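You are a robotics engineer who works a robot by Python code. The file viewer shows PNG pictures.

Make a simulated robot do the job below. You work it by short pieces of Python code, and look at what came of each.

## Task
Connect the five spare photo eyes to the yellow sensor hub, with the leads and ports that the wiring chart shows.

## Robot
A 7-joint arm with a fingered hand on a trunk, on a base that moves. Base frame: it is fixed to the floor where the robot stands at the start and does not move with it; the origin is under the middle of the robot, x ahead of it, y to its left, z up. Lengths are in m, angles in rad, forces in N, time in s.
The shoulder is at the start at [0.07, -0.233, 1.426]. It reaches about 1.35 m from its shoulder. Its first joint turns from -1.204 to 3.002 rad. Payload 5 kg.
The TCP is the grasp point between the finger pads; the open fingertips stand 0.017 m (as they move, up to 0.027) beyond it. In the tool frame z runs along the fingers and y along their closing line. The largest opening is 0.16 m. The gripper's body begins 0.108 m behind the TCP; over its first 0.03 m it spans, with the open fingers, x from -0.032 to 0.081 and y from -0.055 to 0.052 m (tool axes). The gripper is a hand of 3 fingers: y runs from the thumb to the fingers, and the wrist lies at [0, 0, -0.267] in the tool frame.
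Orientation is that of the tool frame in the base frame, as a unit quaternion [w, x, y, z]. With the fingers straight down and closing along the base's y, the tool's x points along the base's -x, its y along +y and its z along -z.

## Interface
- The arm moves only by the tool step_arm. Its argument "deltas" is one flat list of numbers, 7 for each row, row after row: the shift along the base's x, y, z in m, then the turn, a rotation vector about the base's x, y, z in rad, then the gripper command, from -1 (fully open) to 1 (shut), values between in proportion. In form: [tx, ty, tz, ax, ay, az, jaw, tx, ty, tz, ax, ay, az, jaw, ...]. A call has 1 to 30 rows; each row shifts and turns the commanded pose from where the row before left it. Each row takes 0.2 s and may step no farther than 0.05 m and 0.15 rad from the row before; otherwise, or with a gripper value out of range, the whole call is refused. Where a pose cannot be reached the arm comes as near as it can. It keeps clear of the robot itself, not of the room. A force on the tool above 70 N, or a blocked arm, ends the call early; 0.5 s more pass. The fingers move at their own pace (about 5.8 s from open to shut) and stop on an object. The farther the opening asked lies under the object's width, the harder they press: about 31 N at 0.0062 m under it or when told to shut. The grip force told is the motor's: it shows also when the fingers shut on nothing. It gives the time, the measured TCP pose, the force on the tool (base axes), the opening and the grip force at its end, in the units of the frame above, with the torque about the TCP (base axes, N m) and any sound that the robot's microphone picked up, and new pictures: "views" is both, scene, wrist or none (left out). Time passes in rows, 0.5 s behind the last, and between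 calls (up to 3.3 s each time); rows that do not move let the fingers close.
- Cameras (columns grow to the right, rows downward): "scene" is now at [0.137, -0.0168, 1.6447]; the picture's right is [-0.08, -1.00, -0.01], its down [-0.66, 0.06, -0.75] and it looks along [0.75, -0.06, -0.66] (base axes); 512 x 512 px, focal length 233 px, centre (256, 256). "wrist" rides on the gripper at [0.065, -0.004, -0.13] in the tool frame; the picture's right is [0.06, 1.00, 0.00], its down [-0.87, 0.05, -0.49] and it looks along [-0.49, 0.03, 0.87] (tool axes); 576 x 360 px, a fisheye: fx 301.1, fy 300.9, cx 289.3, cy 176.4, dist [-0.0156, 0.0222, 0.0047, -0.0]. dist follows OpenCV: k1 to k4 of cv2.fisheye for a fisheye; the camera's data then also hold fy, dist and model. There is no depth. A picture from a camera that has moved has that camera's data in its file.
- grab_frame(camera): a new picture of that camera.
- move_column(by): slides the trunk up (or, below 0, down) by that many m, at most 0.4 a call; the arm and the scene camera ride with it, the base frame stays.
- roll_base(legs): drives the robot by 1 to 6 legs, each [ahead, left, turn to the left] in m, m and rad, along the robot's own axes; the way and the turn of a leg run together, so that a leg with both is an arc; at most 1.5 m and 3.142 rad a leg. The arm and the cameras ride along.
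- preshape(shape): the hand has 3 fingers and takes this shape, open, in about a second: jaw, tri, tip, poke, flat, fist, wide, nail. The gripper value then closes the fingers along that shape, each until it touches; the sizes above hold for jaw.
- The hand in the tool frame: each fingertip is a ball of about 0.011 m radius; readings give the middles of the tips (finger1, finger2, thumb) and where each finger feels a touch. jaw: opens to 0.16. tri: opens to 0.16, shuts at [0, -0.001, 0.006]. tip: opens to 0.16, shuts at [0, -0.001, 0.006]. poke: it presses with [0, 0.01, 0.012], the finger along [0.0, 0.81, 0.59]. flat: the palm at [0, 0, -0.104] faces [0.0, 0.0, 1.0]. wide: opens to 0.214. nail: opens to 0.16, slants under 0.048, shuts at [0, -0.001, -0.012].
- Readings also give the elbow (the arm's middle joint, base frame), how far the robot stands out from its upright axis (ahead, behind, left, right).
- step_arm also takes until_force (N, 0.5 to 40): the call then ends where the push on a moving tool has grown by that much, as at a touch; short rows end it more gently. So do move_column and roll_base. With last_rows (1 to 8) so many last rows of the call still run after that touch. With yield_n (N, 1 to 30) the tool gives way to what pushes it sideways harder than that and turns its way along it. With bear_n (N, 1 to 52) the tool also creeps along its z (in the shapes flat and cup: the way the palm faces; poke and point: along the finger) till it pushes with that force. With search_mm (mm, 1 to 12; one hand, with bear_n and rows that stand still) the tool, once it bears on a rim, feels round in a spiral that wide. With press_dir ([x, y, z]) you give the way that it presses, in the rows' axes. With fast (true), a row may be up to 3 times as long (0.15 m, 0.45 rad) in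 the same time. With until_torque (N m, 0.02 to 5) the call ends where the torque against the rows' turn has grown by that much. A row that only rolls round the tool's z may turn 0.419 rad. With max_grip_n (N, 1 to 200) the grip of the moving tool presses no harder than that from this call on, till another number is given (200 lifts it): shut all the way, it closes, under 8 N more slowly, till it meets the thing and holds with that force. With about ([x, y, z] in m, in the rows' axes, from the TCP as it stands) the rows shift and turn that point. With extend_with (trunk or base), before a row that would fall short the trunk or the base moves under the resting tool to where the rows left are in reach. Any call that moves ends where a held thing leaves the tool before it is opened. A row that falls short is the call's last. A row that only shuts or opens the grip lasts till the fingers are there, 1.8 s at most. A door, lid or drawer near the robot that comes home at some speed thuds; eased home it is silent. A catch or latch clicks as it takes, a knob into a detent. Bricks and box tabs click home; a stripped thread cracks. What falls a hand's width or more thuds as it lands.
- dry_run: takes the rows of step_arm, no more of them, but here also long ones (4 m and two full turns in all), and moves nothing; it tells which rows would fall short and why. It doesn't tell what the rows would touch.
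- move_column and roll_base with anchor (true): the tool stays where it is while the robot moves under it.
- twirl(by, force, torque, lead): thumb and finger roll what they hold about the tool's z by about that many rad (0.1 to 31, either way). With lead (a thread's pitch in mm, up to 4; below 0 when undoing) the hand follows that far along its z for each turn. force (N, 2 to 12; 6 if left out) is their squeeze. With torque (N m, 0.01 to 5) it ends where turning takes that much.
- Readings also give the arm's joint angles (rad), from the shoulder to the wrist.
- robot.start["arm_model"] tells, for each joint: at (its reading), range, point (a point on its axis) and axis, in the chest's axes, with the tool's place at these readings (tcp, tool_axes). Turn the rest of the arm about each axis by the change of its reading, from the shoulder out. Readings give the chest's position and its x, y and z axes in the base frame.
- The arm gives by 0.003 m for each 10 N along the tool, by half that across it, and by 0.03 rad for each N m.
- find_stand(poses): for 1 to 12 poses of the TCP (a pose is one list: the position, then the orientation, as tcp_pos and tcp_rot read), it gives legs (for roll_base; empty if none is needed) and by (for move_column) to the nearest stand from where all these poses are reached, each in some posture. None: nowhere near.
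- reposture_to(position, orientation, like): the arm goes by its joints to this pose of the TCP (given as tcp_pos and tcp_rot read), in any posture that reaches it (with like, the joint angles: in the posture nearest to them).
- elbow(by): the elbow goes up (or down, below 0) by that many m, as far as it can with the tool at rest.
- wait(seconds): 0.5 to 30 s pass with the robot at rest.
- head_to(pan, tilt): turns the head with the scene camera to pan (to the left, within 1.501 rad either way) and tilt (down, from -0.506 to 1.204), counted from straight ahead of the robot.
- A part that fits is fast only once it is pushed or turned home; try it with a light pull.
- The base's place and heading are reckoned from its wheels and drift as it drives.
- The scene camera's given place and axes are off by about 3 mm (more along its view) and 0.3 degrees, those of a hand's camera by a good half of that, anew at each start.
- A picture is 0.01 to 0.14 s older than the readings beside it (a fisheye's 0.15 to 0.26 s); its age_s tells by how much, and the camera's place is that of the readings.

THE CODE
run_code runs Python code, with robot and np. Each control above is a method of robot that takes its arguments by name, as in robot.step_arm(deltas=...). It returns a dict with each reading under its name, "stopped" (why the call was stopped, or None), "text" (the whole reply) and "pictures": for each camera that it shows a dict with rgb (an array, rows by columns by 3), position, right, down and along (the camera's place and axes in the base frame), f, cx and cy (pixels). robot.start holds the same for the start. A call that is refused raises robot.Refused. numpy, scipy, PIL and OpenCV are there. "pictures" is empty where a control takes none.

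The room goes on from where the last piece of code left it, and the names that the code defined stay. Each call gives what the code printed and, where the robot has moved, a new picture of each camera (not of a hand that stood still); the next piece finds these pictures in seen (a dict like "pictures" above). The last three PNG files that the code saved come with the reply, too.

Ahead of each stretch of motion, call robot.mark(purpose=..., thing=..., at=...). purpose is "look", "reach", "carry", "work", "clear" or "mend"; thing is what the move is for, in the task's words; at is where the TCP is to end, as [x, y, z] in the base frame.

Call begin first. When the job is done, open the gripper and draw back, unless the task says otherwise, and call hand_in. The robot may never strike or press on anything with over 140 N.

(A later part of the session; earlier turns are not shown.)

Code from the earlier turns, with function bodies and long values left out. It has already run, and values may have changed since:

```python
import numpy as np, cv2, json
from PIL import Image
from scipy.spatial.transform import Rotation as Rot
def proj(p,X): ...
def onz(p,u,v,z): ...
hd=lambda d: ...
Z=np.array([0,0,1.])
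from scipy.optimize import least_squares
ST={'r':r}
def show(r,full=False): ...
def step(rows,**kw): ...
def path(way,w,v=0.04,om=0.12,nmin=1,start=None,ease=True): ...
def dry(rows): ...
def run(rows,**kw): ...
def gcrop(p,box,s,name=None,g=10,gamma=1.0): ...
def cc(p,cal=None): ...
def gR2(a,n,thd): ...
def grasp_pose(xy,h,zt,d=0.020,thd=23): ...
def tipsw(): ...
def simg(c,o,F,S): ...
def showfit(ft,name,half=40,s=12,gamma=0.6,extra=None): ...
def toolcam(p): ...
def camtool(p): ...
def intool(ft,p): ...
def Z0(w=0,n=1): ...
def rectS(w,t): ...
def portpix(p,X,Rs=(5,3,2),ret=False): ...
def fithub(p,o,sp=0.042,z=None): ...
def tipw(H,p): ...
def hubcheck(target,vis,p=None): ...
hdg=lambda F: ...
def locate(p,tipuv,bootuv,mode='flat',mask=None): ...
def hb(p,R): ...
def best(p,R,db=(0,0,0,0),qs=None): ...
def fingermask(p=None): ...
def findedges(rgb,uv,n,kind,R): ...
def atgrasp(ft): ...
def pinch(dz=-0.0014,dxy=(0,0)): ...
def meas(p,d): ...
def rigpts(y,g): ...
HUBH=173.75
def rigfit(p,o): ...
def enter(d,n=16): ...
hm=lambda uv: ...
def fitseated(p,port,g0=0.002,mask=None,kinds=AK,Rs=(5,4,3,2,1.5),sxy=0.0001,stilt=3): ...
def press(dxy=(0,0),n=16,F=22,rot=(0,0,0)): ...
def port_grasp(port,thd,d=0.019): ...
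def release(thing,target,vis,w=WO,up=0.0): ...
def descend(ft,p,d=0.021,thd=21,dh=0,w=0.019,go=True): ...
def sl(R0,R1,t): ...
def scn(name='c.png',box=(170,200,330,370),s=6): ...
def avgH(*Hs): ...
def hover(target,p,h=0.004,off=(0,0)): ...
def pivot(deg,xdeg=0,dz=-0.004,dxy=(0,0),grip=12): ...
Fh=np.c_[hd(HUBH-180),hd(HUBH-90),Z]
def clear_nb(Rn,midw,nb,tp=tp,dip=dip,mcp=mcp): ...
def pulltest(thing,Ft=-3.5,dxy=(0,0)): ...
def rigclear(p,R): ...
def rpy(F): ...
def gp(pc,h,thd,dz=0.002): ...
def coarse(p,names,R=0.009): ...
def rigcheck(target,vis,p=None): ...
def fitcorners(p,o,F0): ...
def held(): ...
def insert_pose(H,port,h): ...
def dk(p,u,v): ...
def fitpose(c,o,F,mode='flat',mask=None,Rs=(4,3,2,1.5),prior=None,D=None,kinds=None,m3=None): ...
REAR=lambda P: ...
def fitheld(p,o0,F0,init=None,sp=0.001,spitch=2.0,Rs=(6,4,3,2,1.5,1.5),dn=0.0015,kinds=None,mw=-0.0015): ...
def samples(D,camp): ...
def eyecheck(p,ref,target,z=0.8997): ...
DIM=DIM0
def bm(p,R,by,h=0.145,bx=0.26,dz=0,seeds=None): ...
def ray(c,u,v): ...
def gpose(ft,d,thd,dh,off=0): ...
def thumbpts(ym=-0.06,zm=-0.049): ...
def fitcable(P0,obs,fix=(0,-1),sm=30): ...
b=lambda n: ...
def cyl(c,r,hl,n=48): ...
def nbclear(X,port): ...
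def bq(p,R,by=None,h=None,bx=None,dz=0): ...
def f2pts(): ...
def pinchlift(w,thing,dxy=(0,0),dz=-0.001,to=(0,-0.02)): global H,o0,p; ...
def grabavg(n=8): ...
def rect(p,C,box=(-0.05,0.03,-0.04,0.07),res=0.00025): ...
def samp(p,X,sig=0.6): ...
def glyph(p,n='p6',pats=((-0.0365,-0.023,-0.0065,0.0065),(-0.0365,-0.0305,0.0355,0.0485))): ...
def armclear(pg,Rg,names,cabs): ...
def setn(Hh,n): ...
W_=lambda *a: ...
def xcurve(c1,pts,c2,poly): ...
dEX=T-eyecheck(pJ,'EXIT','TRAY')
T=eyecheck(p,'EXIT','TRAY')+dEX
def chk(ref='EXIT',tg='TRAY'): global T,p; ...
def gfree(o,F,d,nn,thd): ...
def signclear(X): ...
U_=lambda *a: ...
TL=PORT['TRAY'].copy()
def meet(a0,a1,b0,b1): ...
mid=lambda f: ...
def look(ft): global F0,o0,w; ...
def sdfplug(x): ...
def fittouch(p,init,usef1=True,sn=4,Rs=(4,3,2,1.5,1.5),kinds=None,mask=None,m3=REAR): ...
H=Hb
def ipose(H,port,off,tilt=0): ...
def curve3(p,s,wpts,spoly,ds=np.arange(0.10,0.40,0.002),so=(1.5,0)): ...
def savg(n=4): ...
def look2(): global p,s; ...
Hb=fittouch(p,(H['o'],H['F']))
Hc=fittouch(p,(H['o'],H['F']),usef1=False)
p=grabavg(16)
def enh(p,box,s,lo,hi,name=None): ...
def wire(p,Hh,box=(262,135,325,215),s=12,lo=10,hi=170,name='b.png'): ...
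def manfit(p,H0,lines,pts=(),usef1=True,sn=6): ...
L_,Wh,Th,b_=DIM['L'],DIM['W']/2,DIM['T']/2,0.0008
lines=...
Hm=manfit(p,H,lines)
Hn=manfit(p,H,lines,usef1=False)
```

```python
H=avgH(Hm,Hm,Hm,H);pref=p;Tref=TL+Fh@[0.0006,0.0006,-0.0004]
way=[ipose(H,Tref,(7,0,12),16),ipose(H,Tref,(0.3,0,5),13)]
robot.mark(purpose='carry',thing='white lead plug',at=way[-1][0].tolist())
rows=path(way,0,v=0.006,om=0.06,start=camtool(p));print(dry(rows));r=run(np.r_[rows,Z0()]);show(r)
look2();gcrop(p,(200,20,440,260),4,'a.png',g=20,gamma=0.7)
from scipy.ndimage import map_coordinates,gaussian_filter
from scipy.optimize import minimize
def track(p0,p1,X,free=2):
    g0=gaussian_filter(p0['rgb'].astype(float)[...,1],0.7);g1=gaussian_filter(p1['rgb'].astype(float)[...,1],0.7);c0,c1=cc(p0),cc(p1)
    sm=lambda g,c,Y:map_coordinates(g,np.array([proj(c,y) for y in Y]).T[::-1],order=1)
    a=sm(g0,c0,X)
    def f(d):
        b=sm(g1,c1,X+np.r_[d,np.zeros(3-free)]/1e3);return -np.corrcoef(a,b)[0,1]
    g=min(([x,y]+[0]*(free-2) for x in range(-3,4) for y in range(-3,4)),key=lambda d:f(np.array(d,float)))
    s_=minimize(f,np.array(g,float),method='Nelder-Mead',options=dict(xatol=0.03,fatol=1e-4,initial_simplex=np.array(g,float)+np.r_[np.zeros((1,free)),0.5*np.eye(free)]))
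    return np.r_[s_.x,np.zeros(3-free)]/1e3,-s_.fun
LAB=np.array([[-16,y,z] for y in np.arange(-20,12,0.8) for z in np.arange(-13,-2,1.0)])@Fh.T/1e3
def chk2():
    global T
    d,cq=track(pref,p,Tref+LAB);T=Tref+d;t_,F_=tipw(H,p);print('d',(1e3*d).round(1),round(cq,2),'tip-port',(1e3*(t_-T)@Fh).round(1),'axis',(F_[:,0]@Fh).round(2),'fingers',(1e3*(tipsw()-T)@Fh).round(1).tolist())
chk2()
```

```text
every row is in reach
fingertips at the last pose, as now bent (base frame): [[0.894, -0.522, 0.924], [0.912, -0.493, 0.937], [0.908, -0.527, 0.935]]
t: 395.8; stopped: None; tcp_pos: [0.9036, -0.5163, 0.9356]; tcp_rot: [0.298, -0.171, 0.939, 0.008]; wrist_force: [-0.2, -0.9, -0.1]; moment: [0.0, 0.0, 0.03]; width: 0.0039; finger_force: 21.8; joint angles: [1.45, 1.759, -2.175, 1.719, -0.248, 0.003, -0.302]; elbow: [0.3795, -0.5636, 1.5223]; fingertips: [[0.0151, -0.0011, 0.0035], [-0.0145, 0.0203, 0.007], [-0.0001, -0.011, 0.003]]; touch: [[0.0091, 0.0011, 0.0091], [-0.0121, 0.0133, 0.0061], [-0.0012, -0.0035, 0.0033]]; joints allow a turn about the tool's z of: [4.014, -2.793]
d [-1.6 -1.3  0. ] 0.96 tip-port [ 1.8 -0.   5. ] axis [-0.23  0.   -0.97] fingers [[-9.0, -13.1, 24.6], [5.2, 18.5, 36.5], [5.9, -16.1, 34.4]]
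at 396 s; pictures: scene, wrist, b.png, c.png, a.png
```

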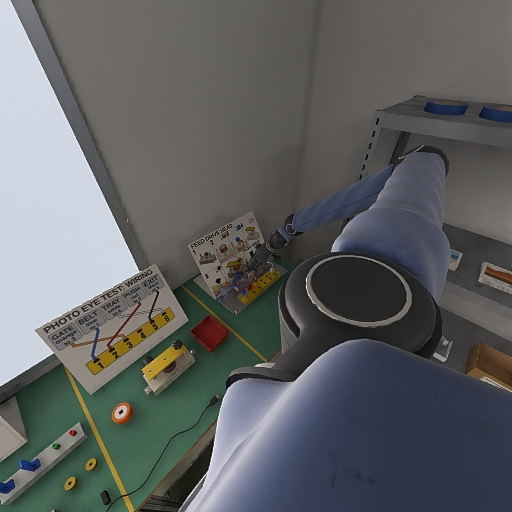

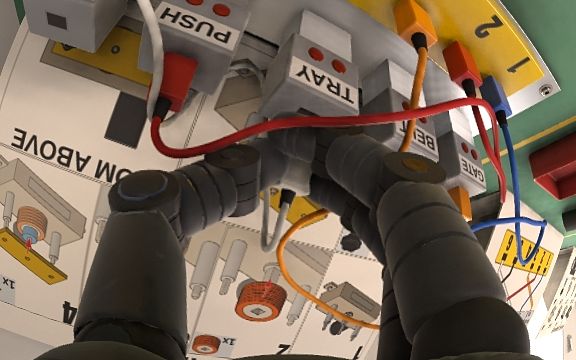

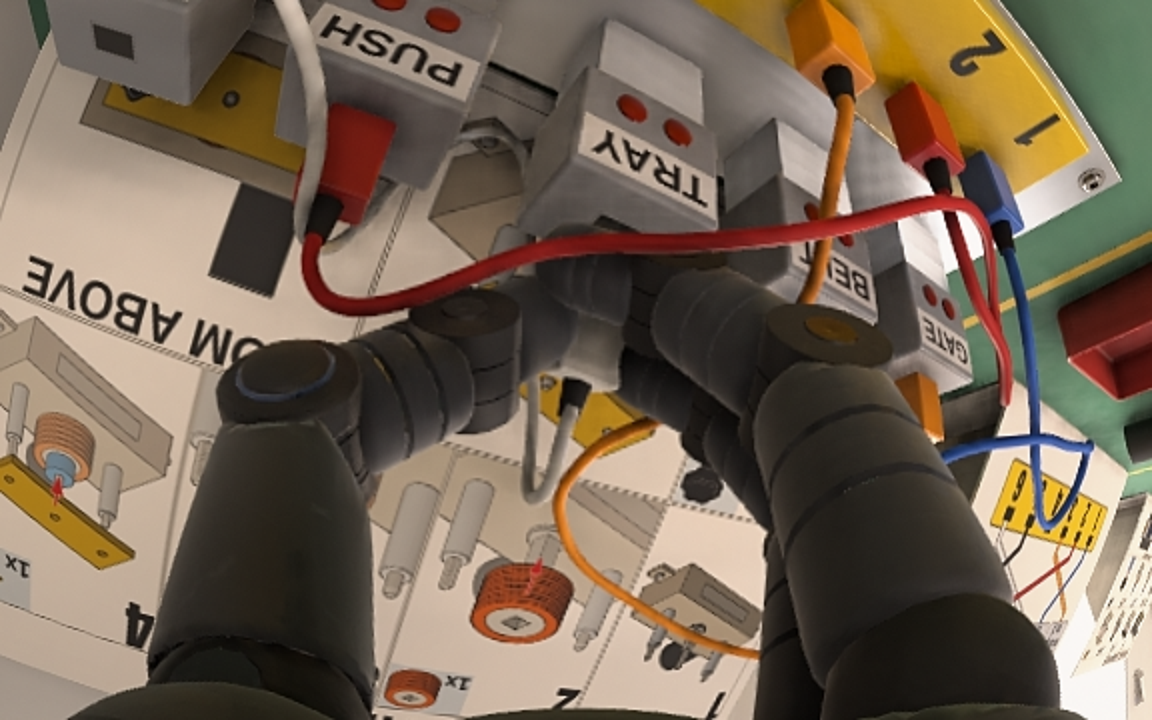

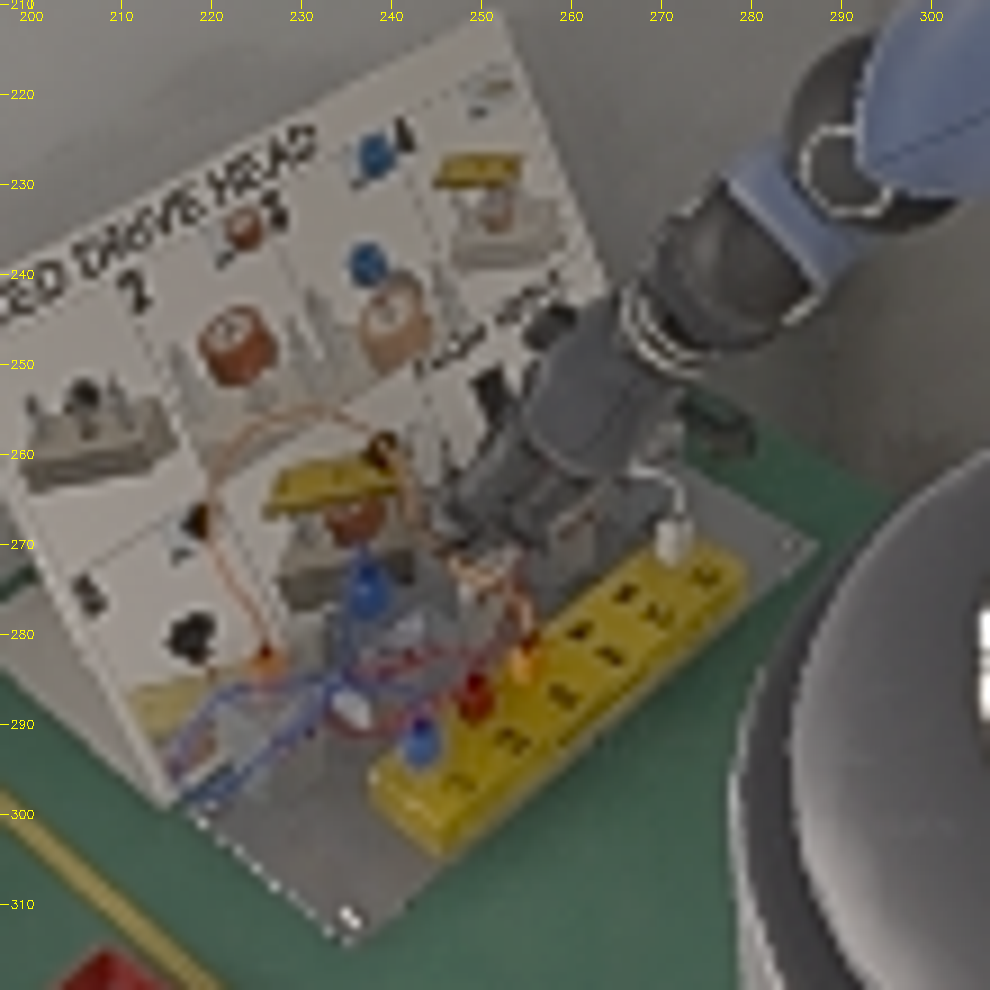

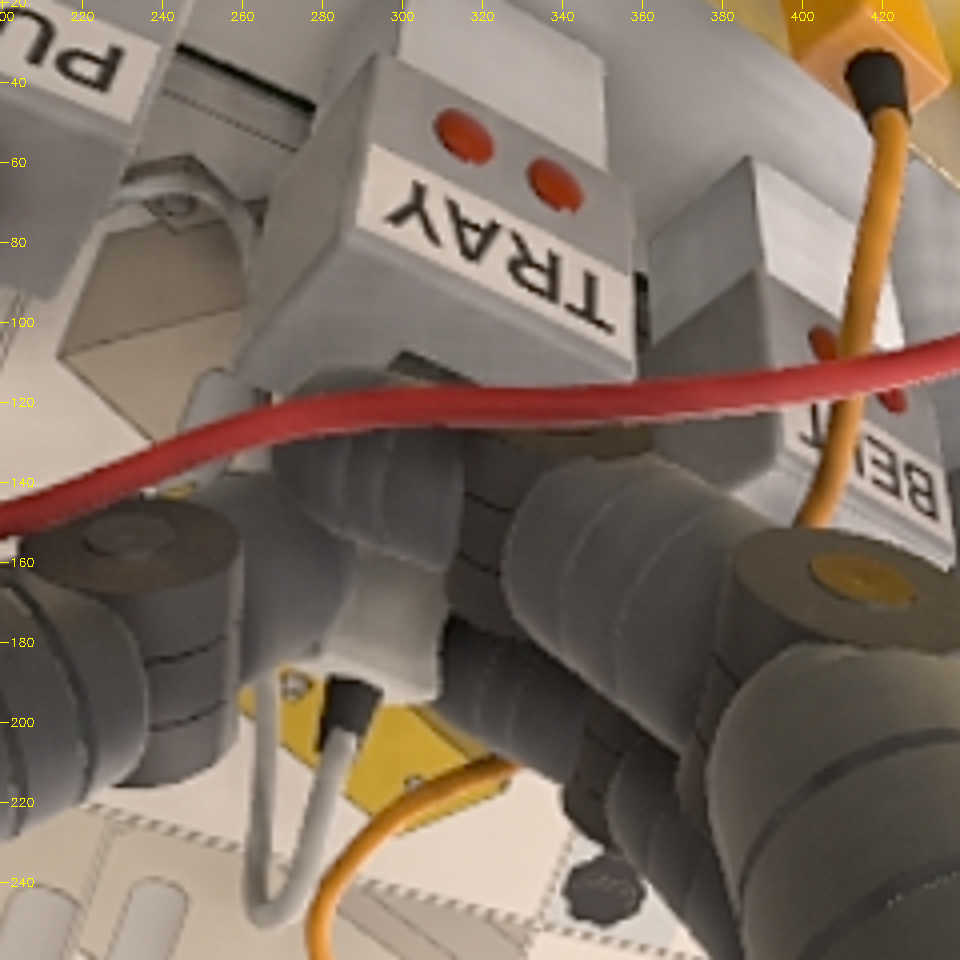

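```python
print((1e3*(onz(cc(p),299.7,107,0.8997)-T)@Fh).round(1), track(pref,p,Tref+LAB,3))
robot.mark(purpose='work',thing='white lead plug into TRAY',at=ipose(H,T,(0,0,-12),0)[0].tolist())
r=enter(Fh@[0.0016,0,0],n=14)
p=grabavg(3);chk2();gcrop(p,(200,20,440,260),4,'a.png',g=20,gamma=0.7);
```

```text
[-4.8 -7.2 -0. ] (array([-0.0016, -0.0013, -0.0001]), np.float64(0.9601043512877199))
t: 398.1; stopped: stopped in row 9: the force on the tool changed by as much as was asked; the commanded pose now lies on the row's line, as far along as the tool got; tcp_pos: [0.9021, -0.5161, 0.9315]; tcp_rot: [0.298, -0.171, 0.939, 0.008]; wrist_force: [0.3, -0.2, 0.5]; moment: [-0.03, -0.01, -0.01]; width: 0.0036; finger_force: 27.7; joint angles: [1.442, 1.752, -2.183, 1.716, -0.23, 0.003, -0.3]; elbow: [0.3843, -0.5603, 1.52]; fingertips: [[0.0151, -0.0011, 0.0035], [-0.0145, 0.0203, 0.007], [-0.0001, -0.011, 0.003]]; touch: [[0.0088, -0.0003, 0.0089], [-0.0116, 0.0129, 0.0061], [-0.0013, -0.0031, 0.0038]]; joints allow a turn about the tool's z of: [4.014, -2.793]; stopped in row 9: the force on the tool changed by as much as was asked; the commanded pose now lies on the row's line, as far along as the tool got
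d [1.5 0.9 0. ] 0.94 tip-port [-3.1 -1.3  1.8] axis [-0.23  0.   -0.97] fingers [[-13.5, -15.7, 20.5], [0.8, 16.0, 32.4], [1.5, -18.6, 30.3]]
at 398 s; pictures: scene, wrist, a.png
```

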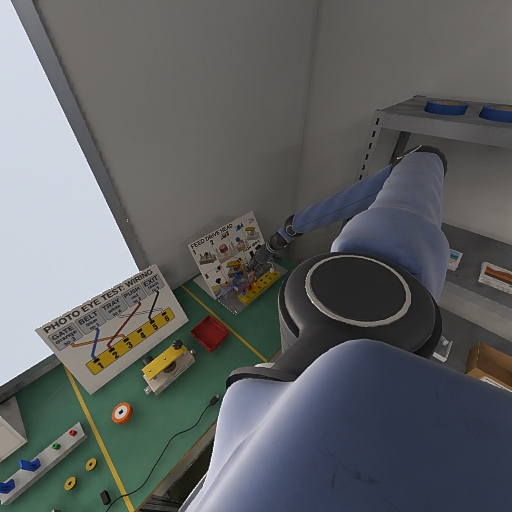

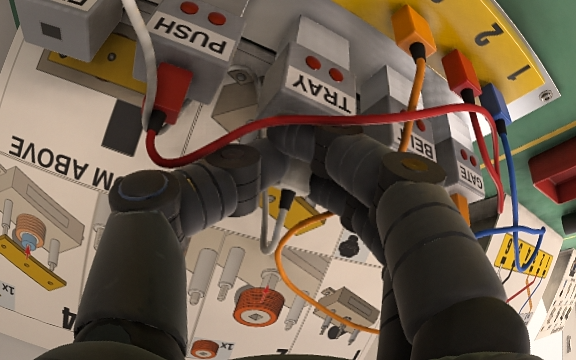

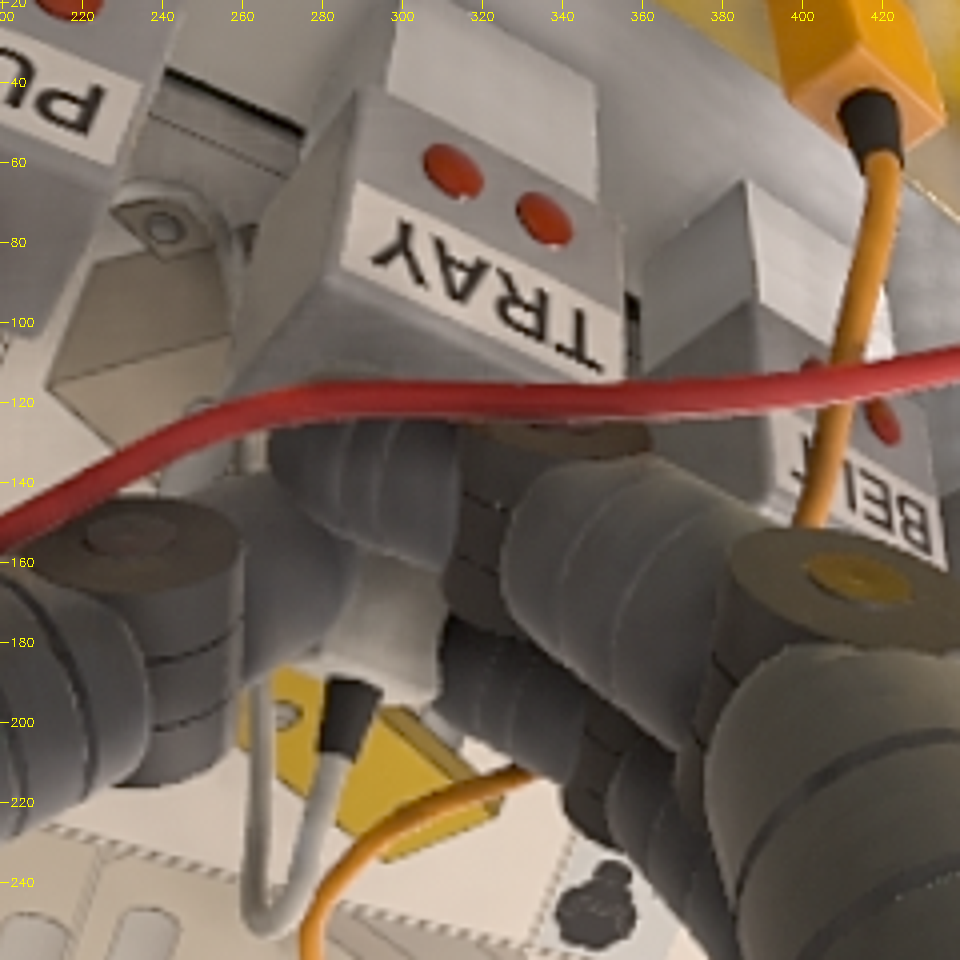

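```python
LAB2=np.r_[LAB,np.array([[-16,y-75,z] for y in np.arange(0,22,0.8) for z in np.arange(-9,-1,1.0)])@Fh.T/1e3]
uv=np.array([proj(cc(pref),x) for x in Tref+LAB2]);LAB2=LAB2[uv[:,1]>2];print(len(LAB),len(LAB2))
def chk3(L=None):
    global T
    d,cq=track(pref,p,Tref+(LAB2 if L is None else L),3);T=Tref+d;t_,F_=tipw(H,p);print('d',(1e3*d).round(1),round(cq,2),'tip-port',(1e3*(t_-T)@Fh).round(1),'axis',(F_[:,0]@Fh).round(2),'fingers',(1e3*(tipsw()-T)@Fh).round(1).tolist())
chk3();chk3(LAB);wire(p,H,name='a.png')
```

```text
440 664
d [-0.7  0.   2.1] 0.91 tip-port [-1.  -0.1 -0.3] axis [-0.23  0.   -0.97] fingers [[-11.3, -14.5, 18.4], [2.9, 17.1, 30.3], [3.7, -17.5, 28.2]]
d [-0.5  0.1  2. ] 0.94 tip-port [-1.2 -0.3 -0.2] axis [-0.23  0.   -0.97] fingers [[-11.5, -14.7, 18.5], [2.7, 17.0, 30.4], [3.4, -17.6, 28.3]]
at 398 s; pictures: a.png
```

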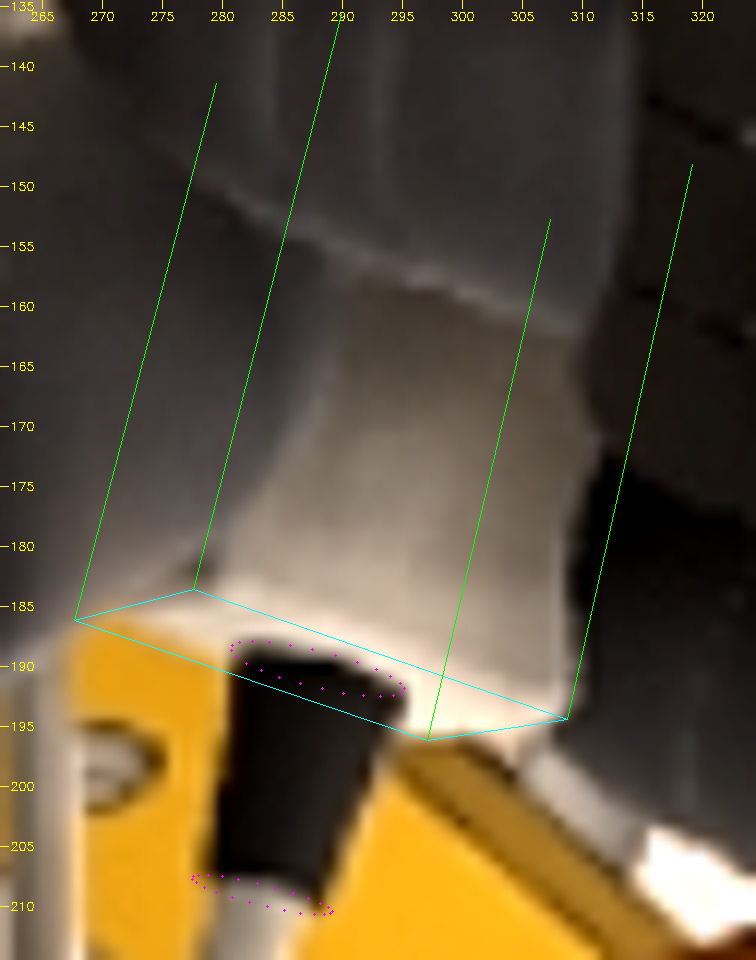

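```python
r=step([[*(Fh@[0.0007,0,0]),0,0,0,1]]*2+[[*(Fh@[-0.0001,0,-0.001]),0,0,0,1]]*8,until_force=5);show(r)
p=grabavg(3);chk3();gcrop(p,(200,20,440,260),4,'a.png',g=20,gamma=0.7);
```

```text
t: 400.2; stopped: stopped in row 8: the force on the tool changed by as much as was asked; the commanded pose now lies on the row's line, as far along as the tool got; tcp_pos: [0.9024, -0.5179, 0.9296]; tcp_rot: [0.299, -0.171, 0.939, 0.008]; wrist_force: [0.7, -1.2, 1.1]; moment: [-0.06, -0.04, -0.01]; width: 0.0038; finger_force: 31.0; joint angles: [1.438, 1.747, -2.185, 1.712, -0.223, 0.003, -0.298]; elbow: [0.3872, -0.5604, 1.5219]; fingertips: [[0.0151, -0.0011, 0.0035], [-0.0145, 0.0203, 0.007], [-0.0001, -0.011, 0.003]]; touch: [None, [-0.0118, 0.0132, 0.0059], [-0.0012, -0.0035, 0.0035]]; joints allow a turn about the tool's z of: [4.014, -2.793]; stopped in row 8: the force on the tool changed by as much as was asked; the commanded pose now lies on the row's line, as far along as the tool got
d [0.  0.1 0.2] 0.91 tip-port [-0.3 -1.2 -2.2] axis [-0.23  0.   -0.97] fingers [[-11.5, -16.4, 18.4], [2.7, 15.2, 30.3], [3.4, -19.4, 28.2]]
at 400 s; pictures: scene, wrist, a.png
```

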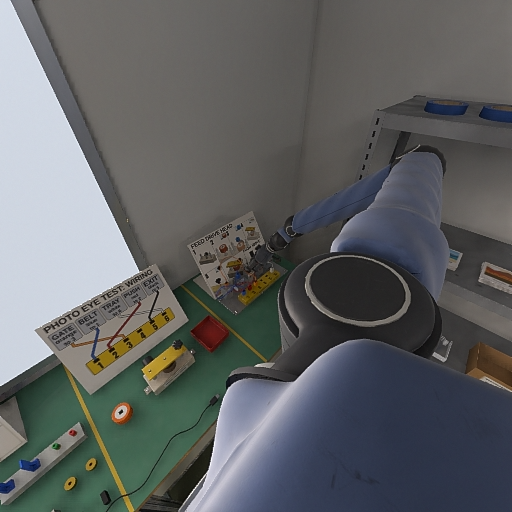

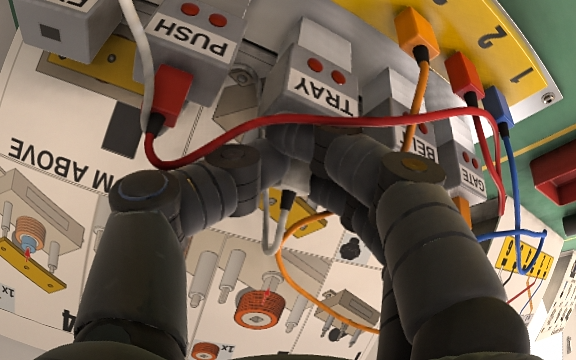

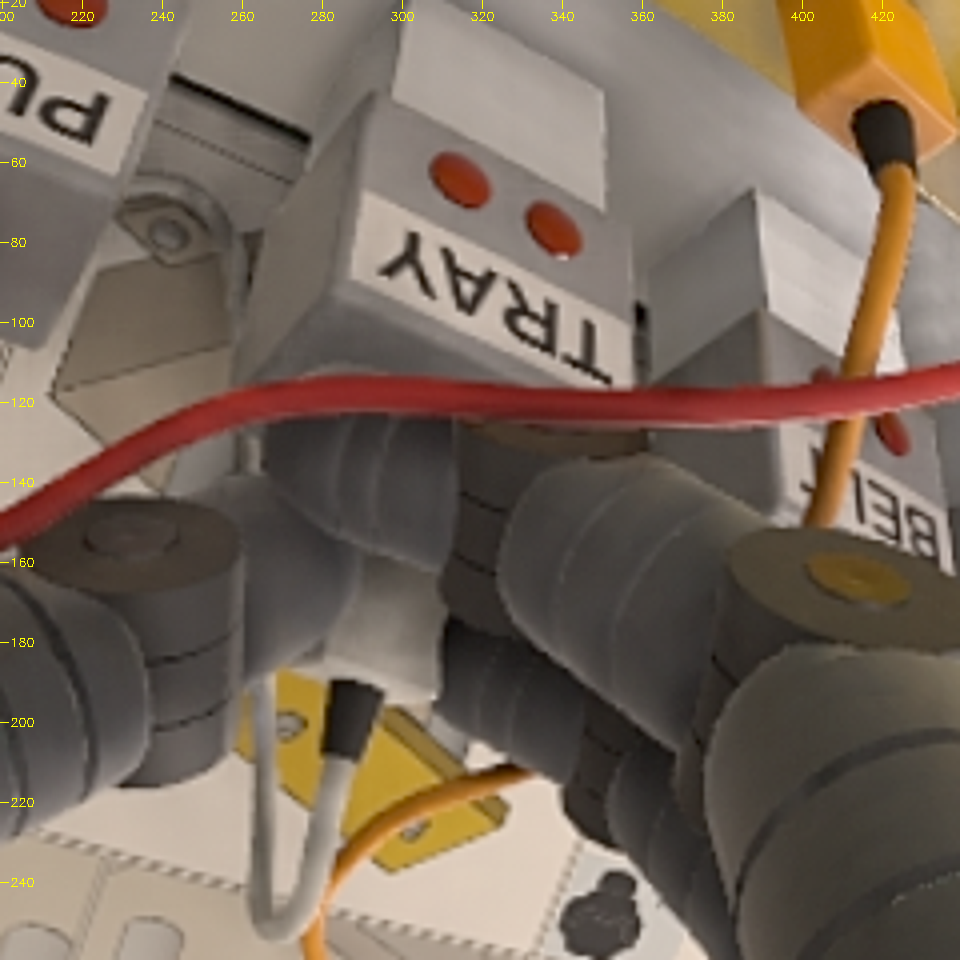

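```python
r=step(Z0(0,3),bear_n=7,search_mm=3,press_dir=list(-Z*0.99+0.12*hd(HUBH)));show(r)
p=grabavg(3);chk3();gcrop(p,(200,20,440,260),4,'a.png',g=20,gamma=0.7);wire(p,H,name='b.png')
```

```text
t: 417.1; stopped: None; tcp_pos: [0.8973, -0.5178, 0.9259]; tcp_rot: [0.315, -0.172, 0.933, 0.017]; wrist_force: [0.9, -2.4, -1.7]; moment: [-0.13, -0.03, -0.01]; width: 0.0035; finger_force: 31.1; joint angles: [1.375, 1.745, -2.169, 1.705, -0.145, 0.035, -0.295]; elbow: [0.3909, -0.5617, 1.5247]; mean force: [0.67, -0.88, 4.66]; fingertips: [[0.0147, -0.0025, 0.0028], [-0.0145, 0.0203, 0.007], [0.0003, -0.0093, 0.003]]; touch: [None, [-0.012, 0.0126, 0.0064], [-0.0001, -0.0033, 0.0042]]; joints allow a turn about the tool's z of: [4.014, -2.793]; the tool went since the first touch: [-0.0039, -0.0009, -0.0029]
d [-0.2  0.6  1.4] 0.62 tip-port [-3.2 -2.  -5.5] axis [-0.2   0.02 -0.98] fingers [[-15.5, -18.4, 14.0], [-2.4, 14.3, 26.2], [-2.3, -18.8, 22.9]]
at 417 s; pictures: scene, wrist, a.png, b.png
```

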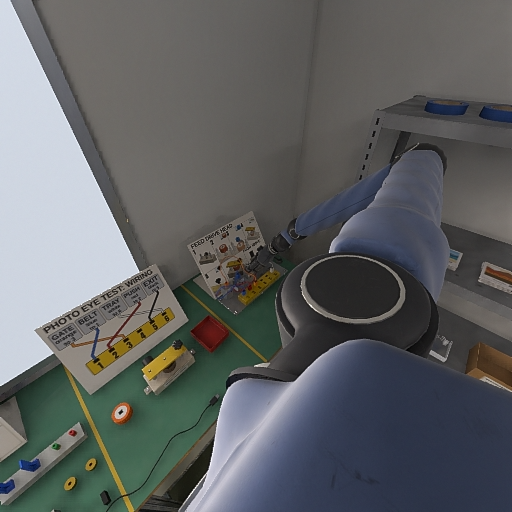

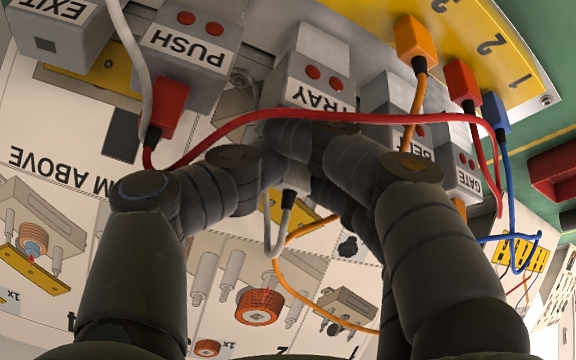

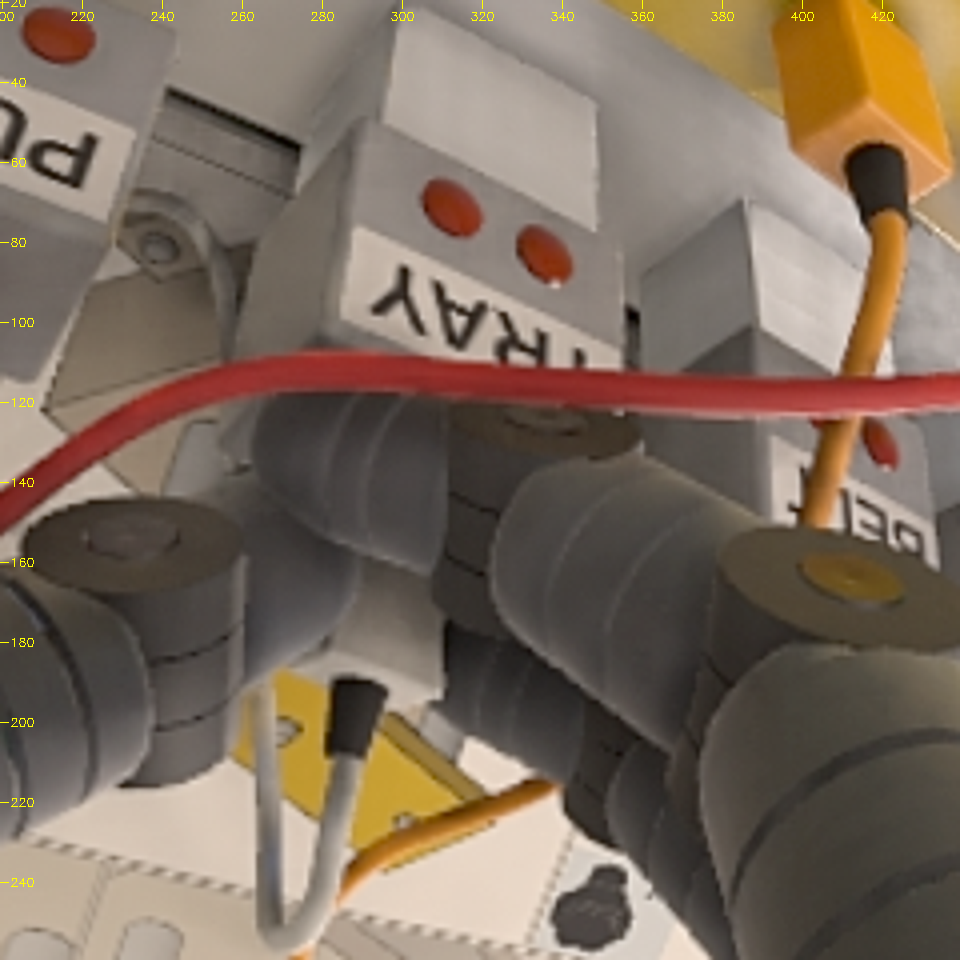

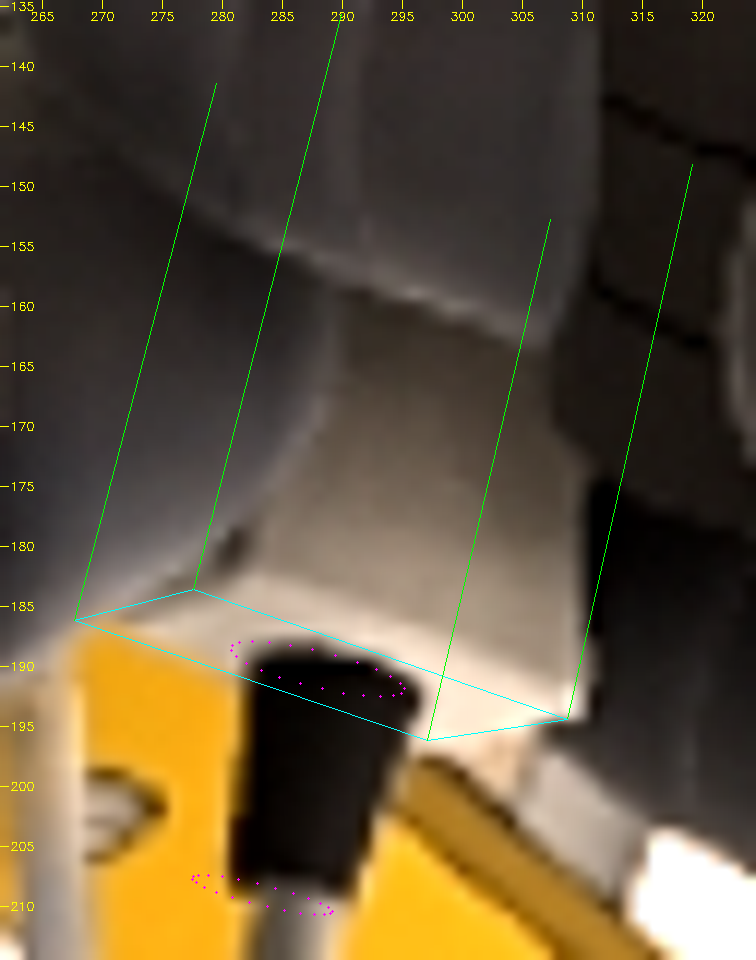

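```python
LAB3=np.r_[np.array([[-16,y,z] for y in np.arange(-22,12,0.9) for z in np.arange(-27,-8,1.2)]),np.array([[-16,y-75,z] for y in np.arange(0,22,0.8) for z in np.arange(-9,-1,1.0)])]@Fh.T/1e3
uv=np.array([proj(cc(pref),x) for x in Tref+LAB3]);LAB3=LAB3[uv[:,1]>2];chk3(LAB3)
r=pivot(20,dz=-0.004,grip=10)
p=grabavg(3);chk3(LAB3);gcrop(p,(200,20,440,260),4,'a.png',g=20,gamma=0.7);wire(p,H,name='b.png')
```

```text
d [0.3 0.7 1.1] 0.78 tip-port [-3.7 -2.1 -5.3] axis [-0.2   0.02 -0.98] fingers [[-16.0, -18.6, 14.2], [-2.9, 14.2, 26.5], [-2.8, -19.0, 23.2]]
t: 419.6; stopped: None; tcp_pos: [0.8992, -0.5172, 0.9269]; tcp_rot: [0.155, -0.158, 0.973, 0.065]; wrist_force: [-0.4, -1.6, 4.1]; moment: [-0.11, -0.08, -0.01]; width: 0.0032; finger_force: 10.6; joint angles: [1.389, 1.649, -2.004, 1.593, -0.651, 0.141, -0.199]; elbow: [0.4442, -0.5584, 1.5211]; fingertips: [[0.0144, -0.0015, 0.0041], [-0.0145, 0.0203, 0.007], [-0.0004, -0.0112, 0.0026]]; touch: [None, [-0.0117, 0.0127, 0.0061], [0.0005, -0.0041, 0.0054]]; joints allow a turn about the tool's z of: [3.142, -2.793]
d [-3.2 -0.2  2.9] 0.54 tip-port [-11.4   0.   -4.8] axis [-0.52  0.03 -0.85] fingers [[-13.8, -15.1, 15.7], [2.6, 16.2, 23.9], [2.7, -18.5, 21.1]]
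at 420 s; pictures: scene, wrist, a.png, b.png
```

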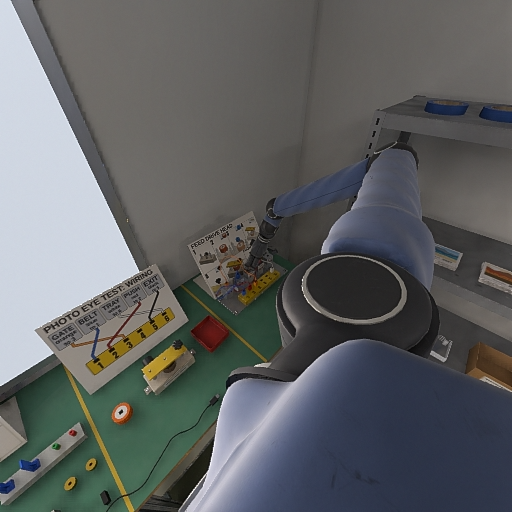

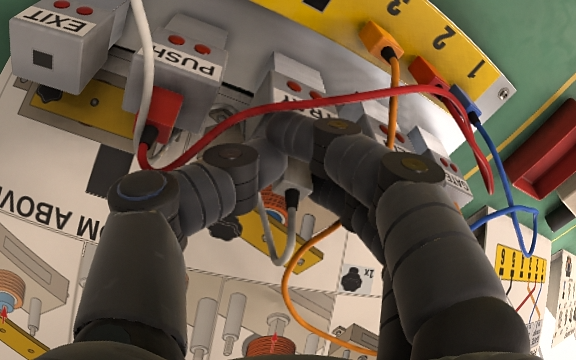

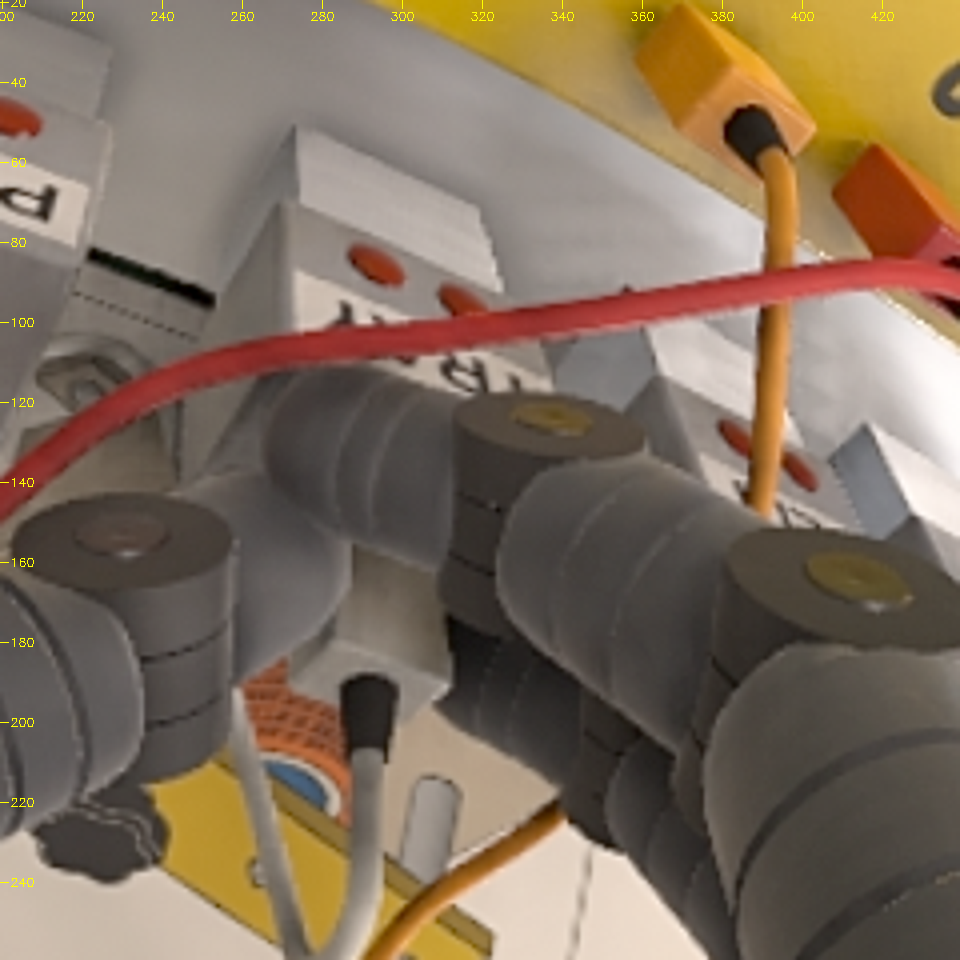

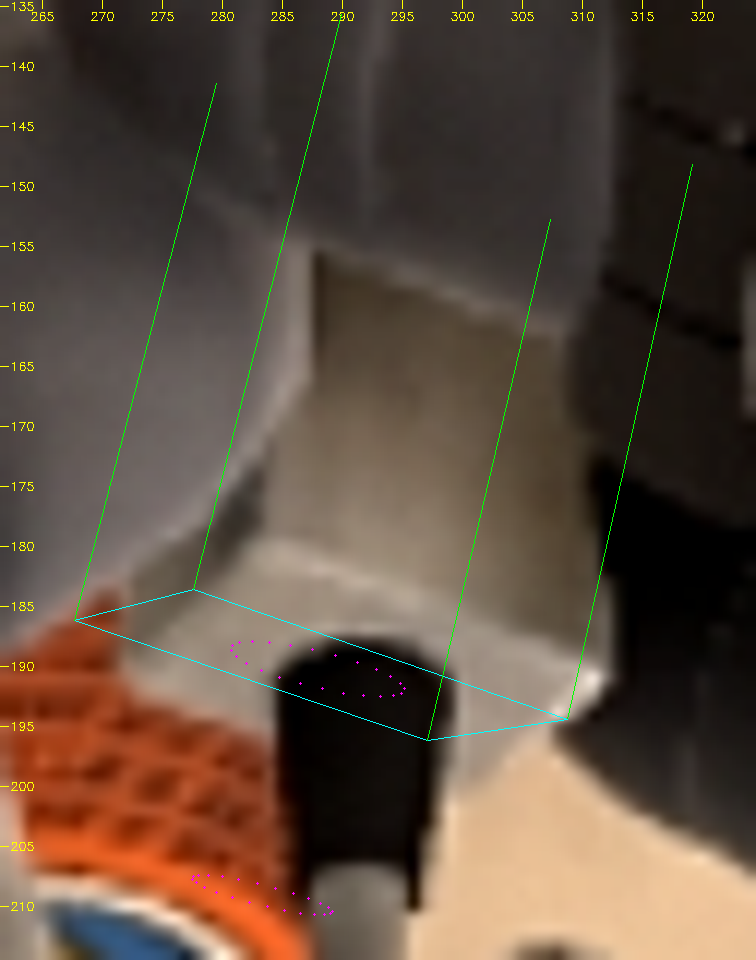

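```python
T=eyecheck(p,'EXIT','TRAY')+dEX;print(T-Tref,(1e3*(tipsw()-T)@Fh).round(1).tolist())
f=fitseated(p,T,0.006,mask=fingermask(),stilt=8);showfit(f,'a.png')
o0,F0=intool(f,p);H2=fittouch(p,(o0,F0),usef1=False,sn=10);showfit(H2,'b.png');t_,F_=tipw(H2,p);print((1e3*(t_-T)@Fh).round(1),(Fh.T@F_).round(2).tolist())
```

```text
(np.float64(13.0), np.float64(9.0), 0.07) port [ 0.9057 -0.5089  0.8997] tip-port [-13.8   1.6  -1.9]
[-0.0018 -0.0008 -0.    ] [[-15.2, -14.6, 18.6], [1.2, 16.7, 26.8], [1.3, -18.0, 24.0]]
gap mm 12.3 pinch off xy [-3.2 -3.7] roll,pitch,yaw [-25.7   3.3   8.1] rms 0.45 34
rms 0.39 47 prior [ 0.8  0.5 -0.1  0.   0. ] theta 4.3 tip [-5.2  4.8 28.1]
 tips [[-10.9, -12.2, 18.1], [-9.1, 17.9, -2.0], [-13.7, -16.4, 1.1]] touch [[-10.1, 9.9, -1.9], [-10.6, -10.0, 4.1]]
[3.9 3.6 1.8] [[0.19, -0.11, -0.98], [0.21, 0.97, -0.07], [-0.96, 0.19, -0.21]]
at 420 s; pictures: a.png, b.png
```

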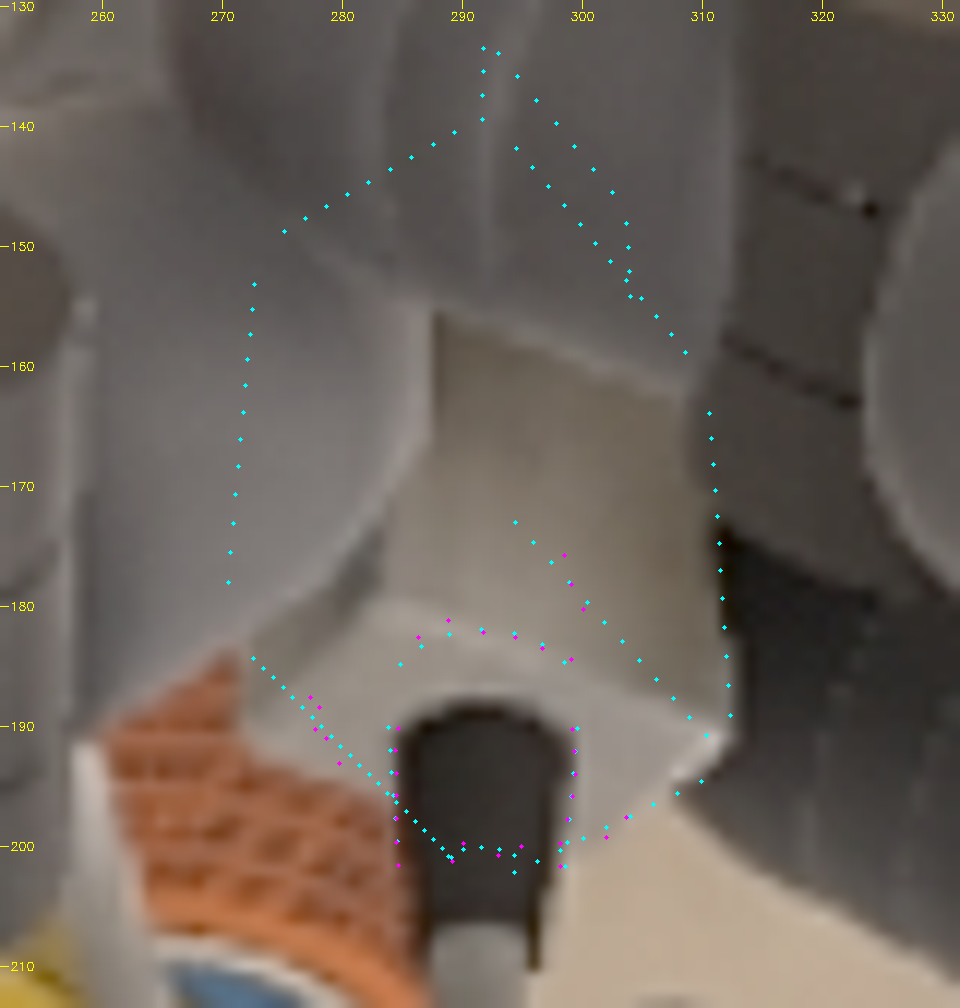

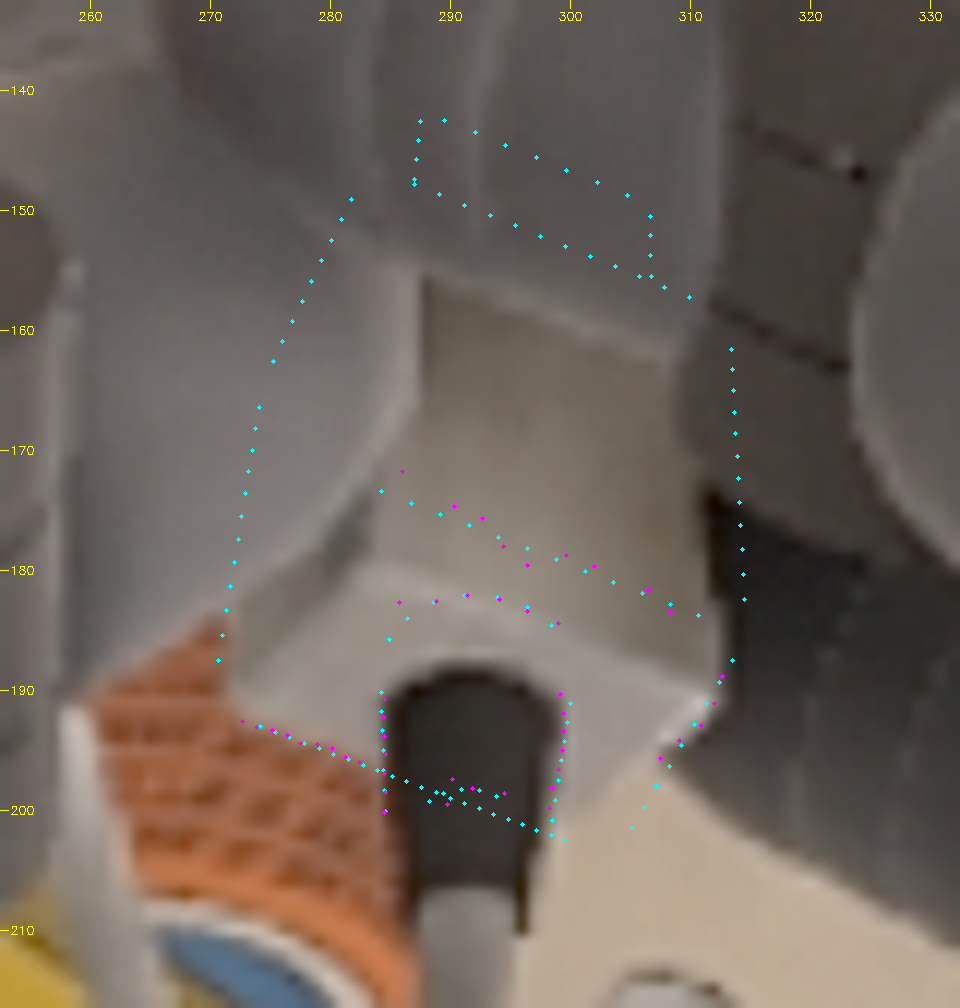

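```python
def pnp(c,o,F,uvs):
    L,W,Tk=DIM['L'],DIM['W']/2-0.0003,DIM['T']/2-0.0003
    M=np.array([(-L,-W,Tk),(-L,W,Tk),(-L,-W,-Tk),(-L,W,-Tk),(-L-DIM['bl'],0,0)]);k=[i for i,u in enumerate(uvs) if u is not None]
    ap=lambda x:(o+x[:3],F@Rot.from_rotvec(x[3:]).as_matrix())
    def f(x):
        a,B=ap(x);return np.concatenate([proj(c,a+B@M[i])-uvs[i] for i in k])
    s_=least_squares(f,np.zeros(6),x_scale=[.001]*3+[.03]*3);print('pnp',s_.fun.round(1));return ap(s_.x)
i0=pnp(toolcam(p),H['o'],H['F'],[(282.5,179.5),(312.5,190.5),(271.3,191.8),(298.5,202.3),(291,209)])
H2=fittouch(p,i0,usef1=False,sn=10,Rs=(2,1.5,1.5));showfit(H2,'b.png');t_,F_=tipw(H2,p);print((1e3*(t_-T)@Fh).round(1),(Fh.T@F_).round(2).tolist())
```

```text
pnp [ 0.3  0.2 -0.2  0.5 -0.8  0.1  0.6 -0.2  0.2 -0.6]
rms 0.45 54 prior [ 0.4  0.9 -0.3  0.   0. ] theta 22.6 tip [ 1.7  2.4 30.9]
 tips [[-7.7, -15.0, 16.7], [-16.8, 17.6, 3.5], [-14.5, -16.9, 0.4]] touch [[-16.4, 9.6, 2.2], [-11.8, -10.6, 3.8]]
[-0.4 -0.6 -3.2] [[-0.08, 0.08, -0.99], [0.01, 1.0, 0.08], [-1.0, 0.01, 0.08]]
at 420 s; pictures: b.png
```

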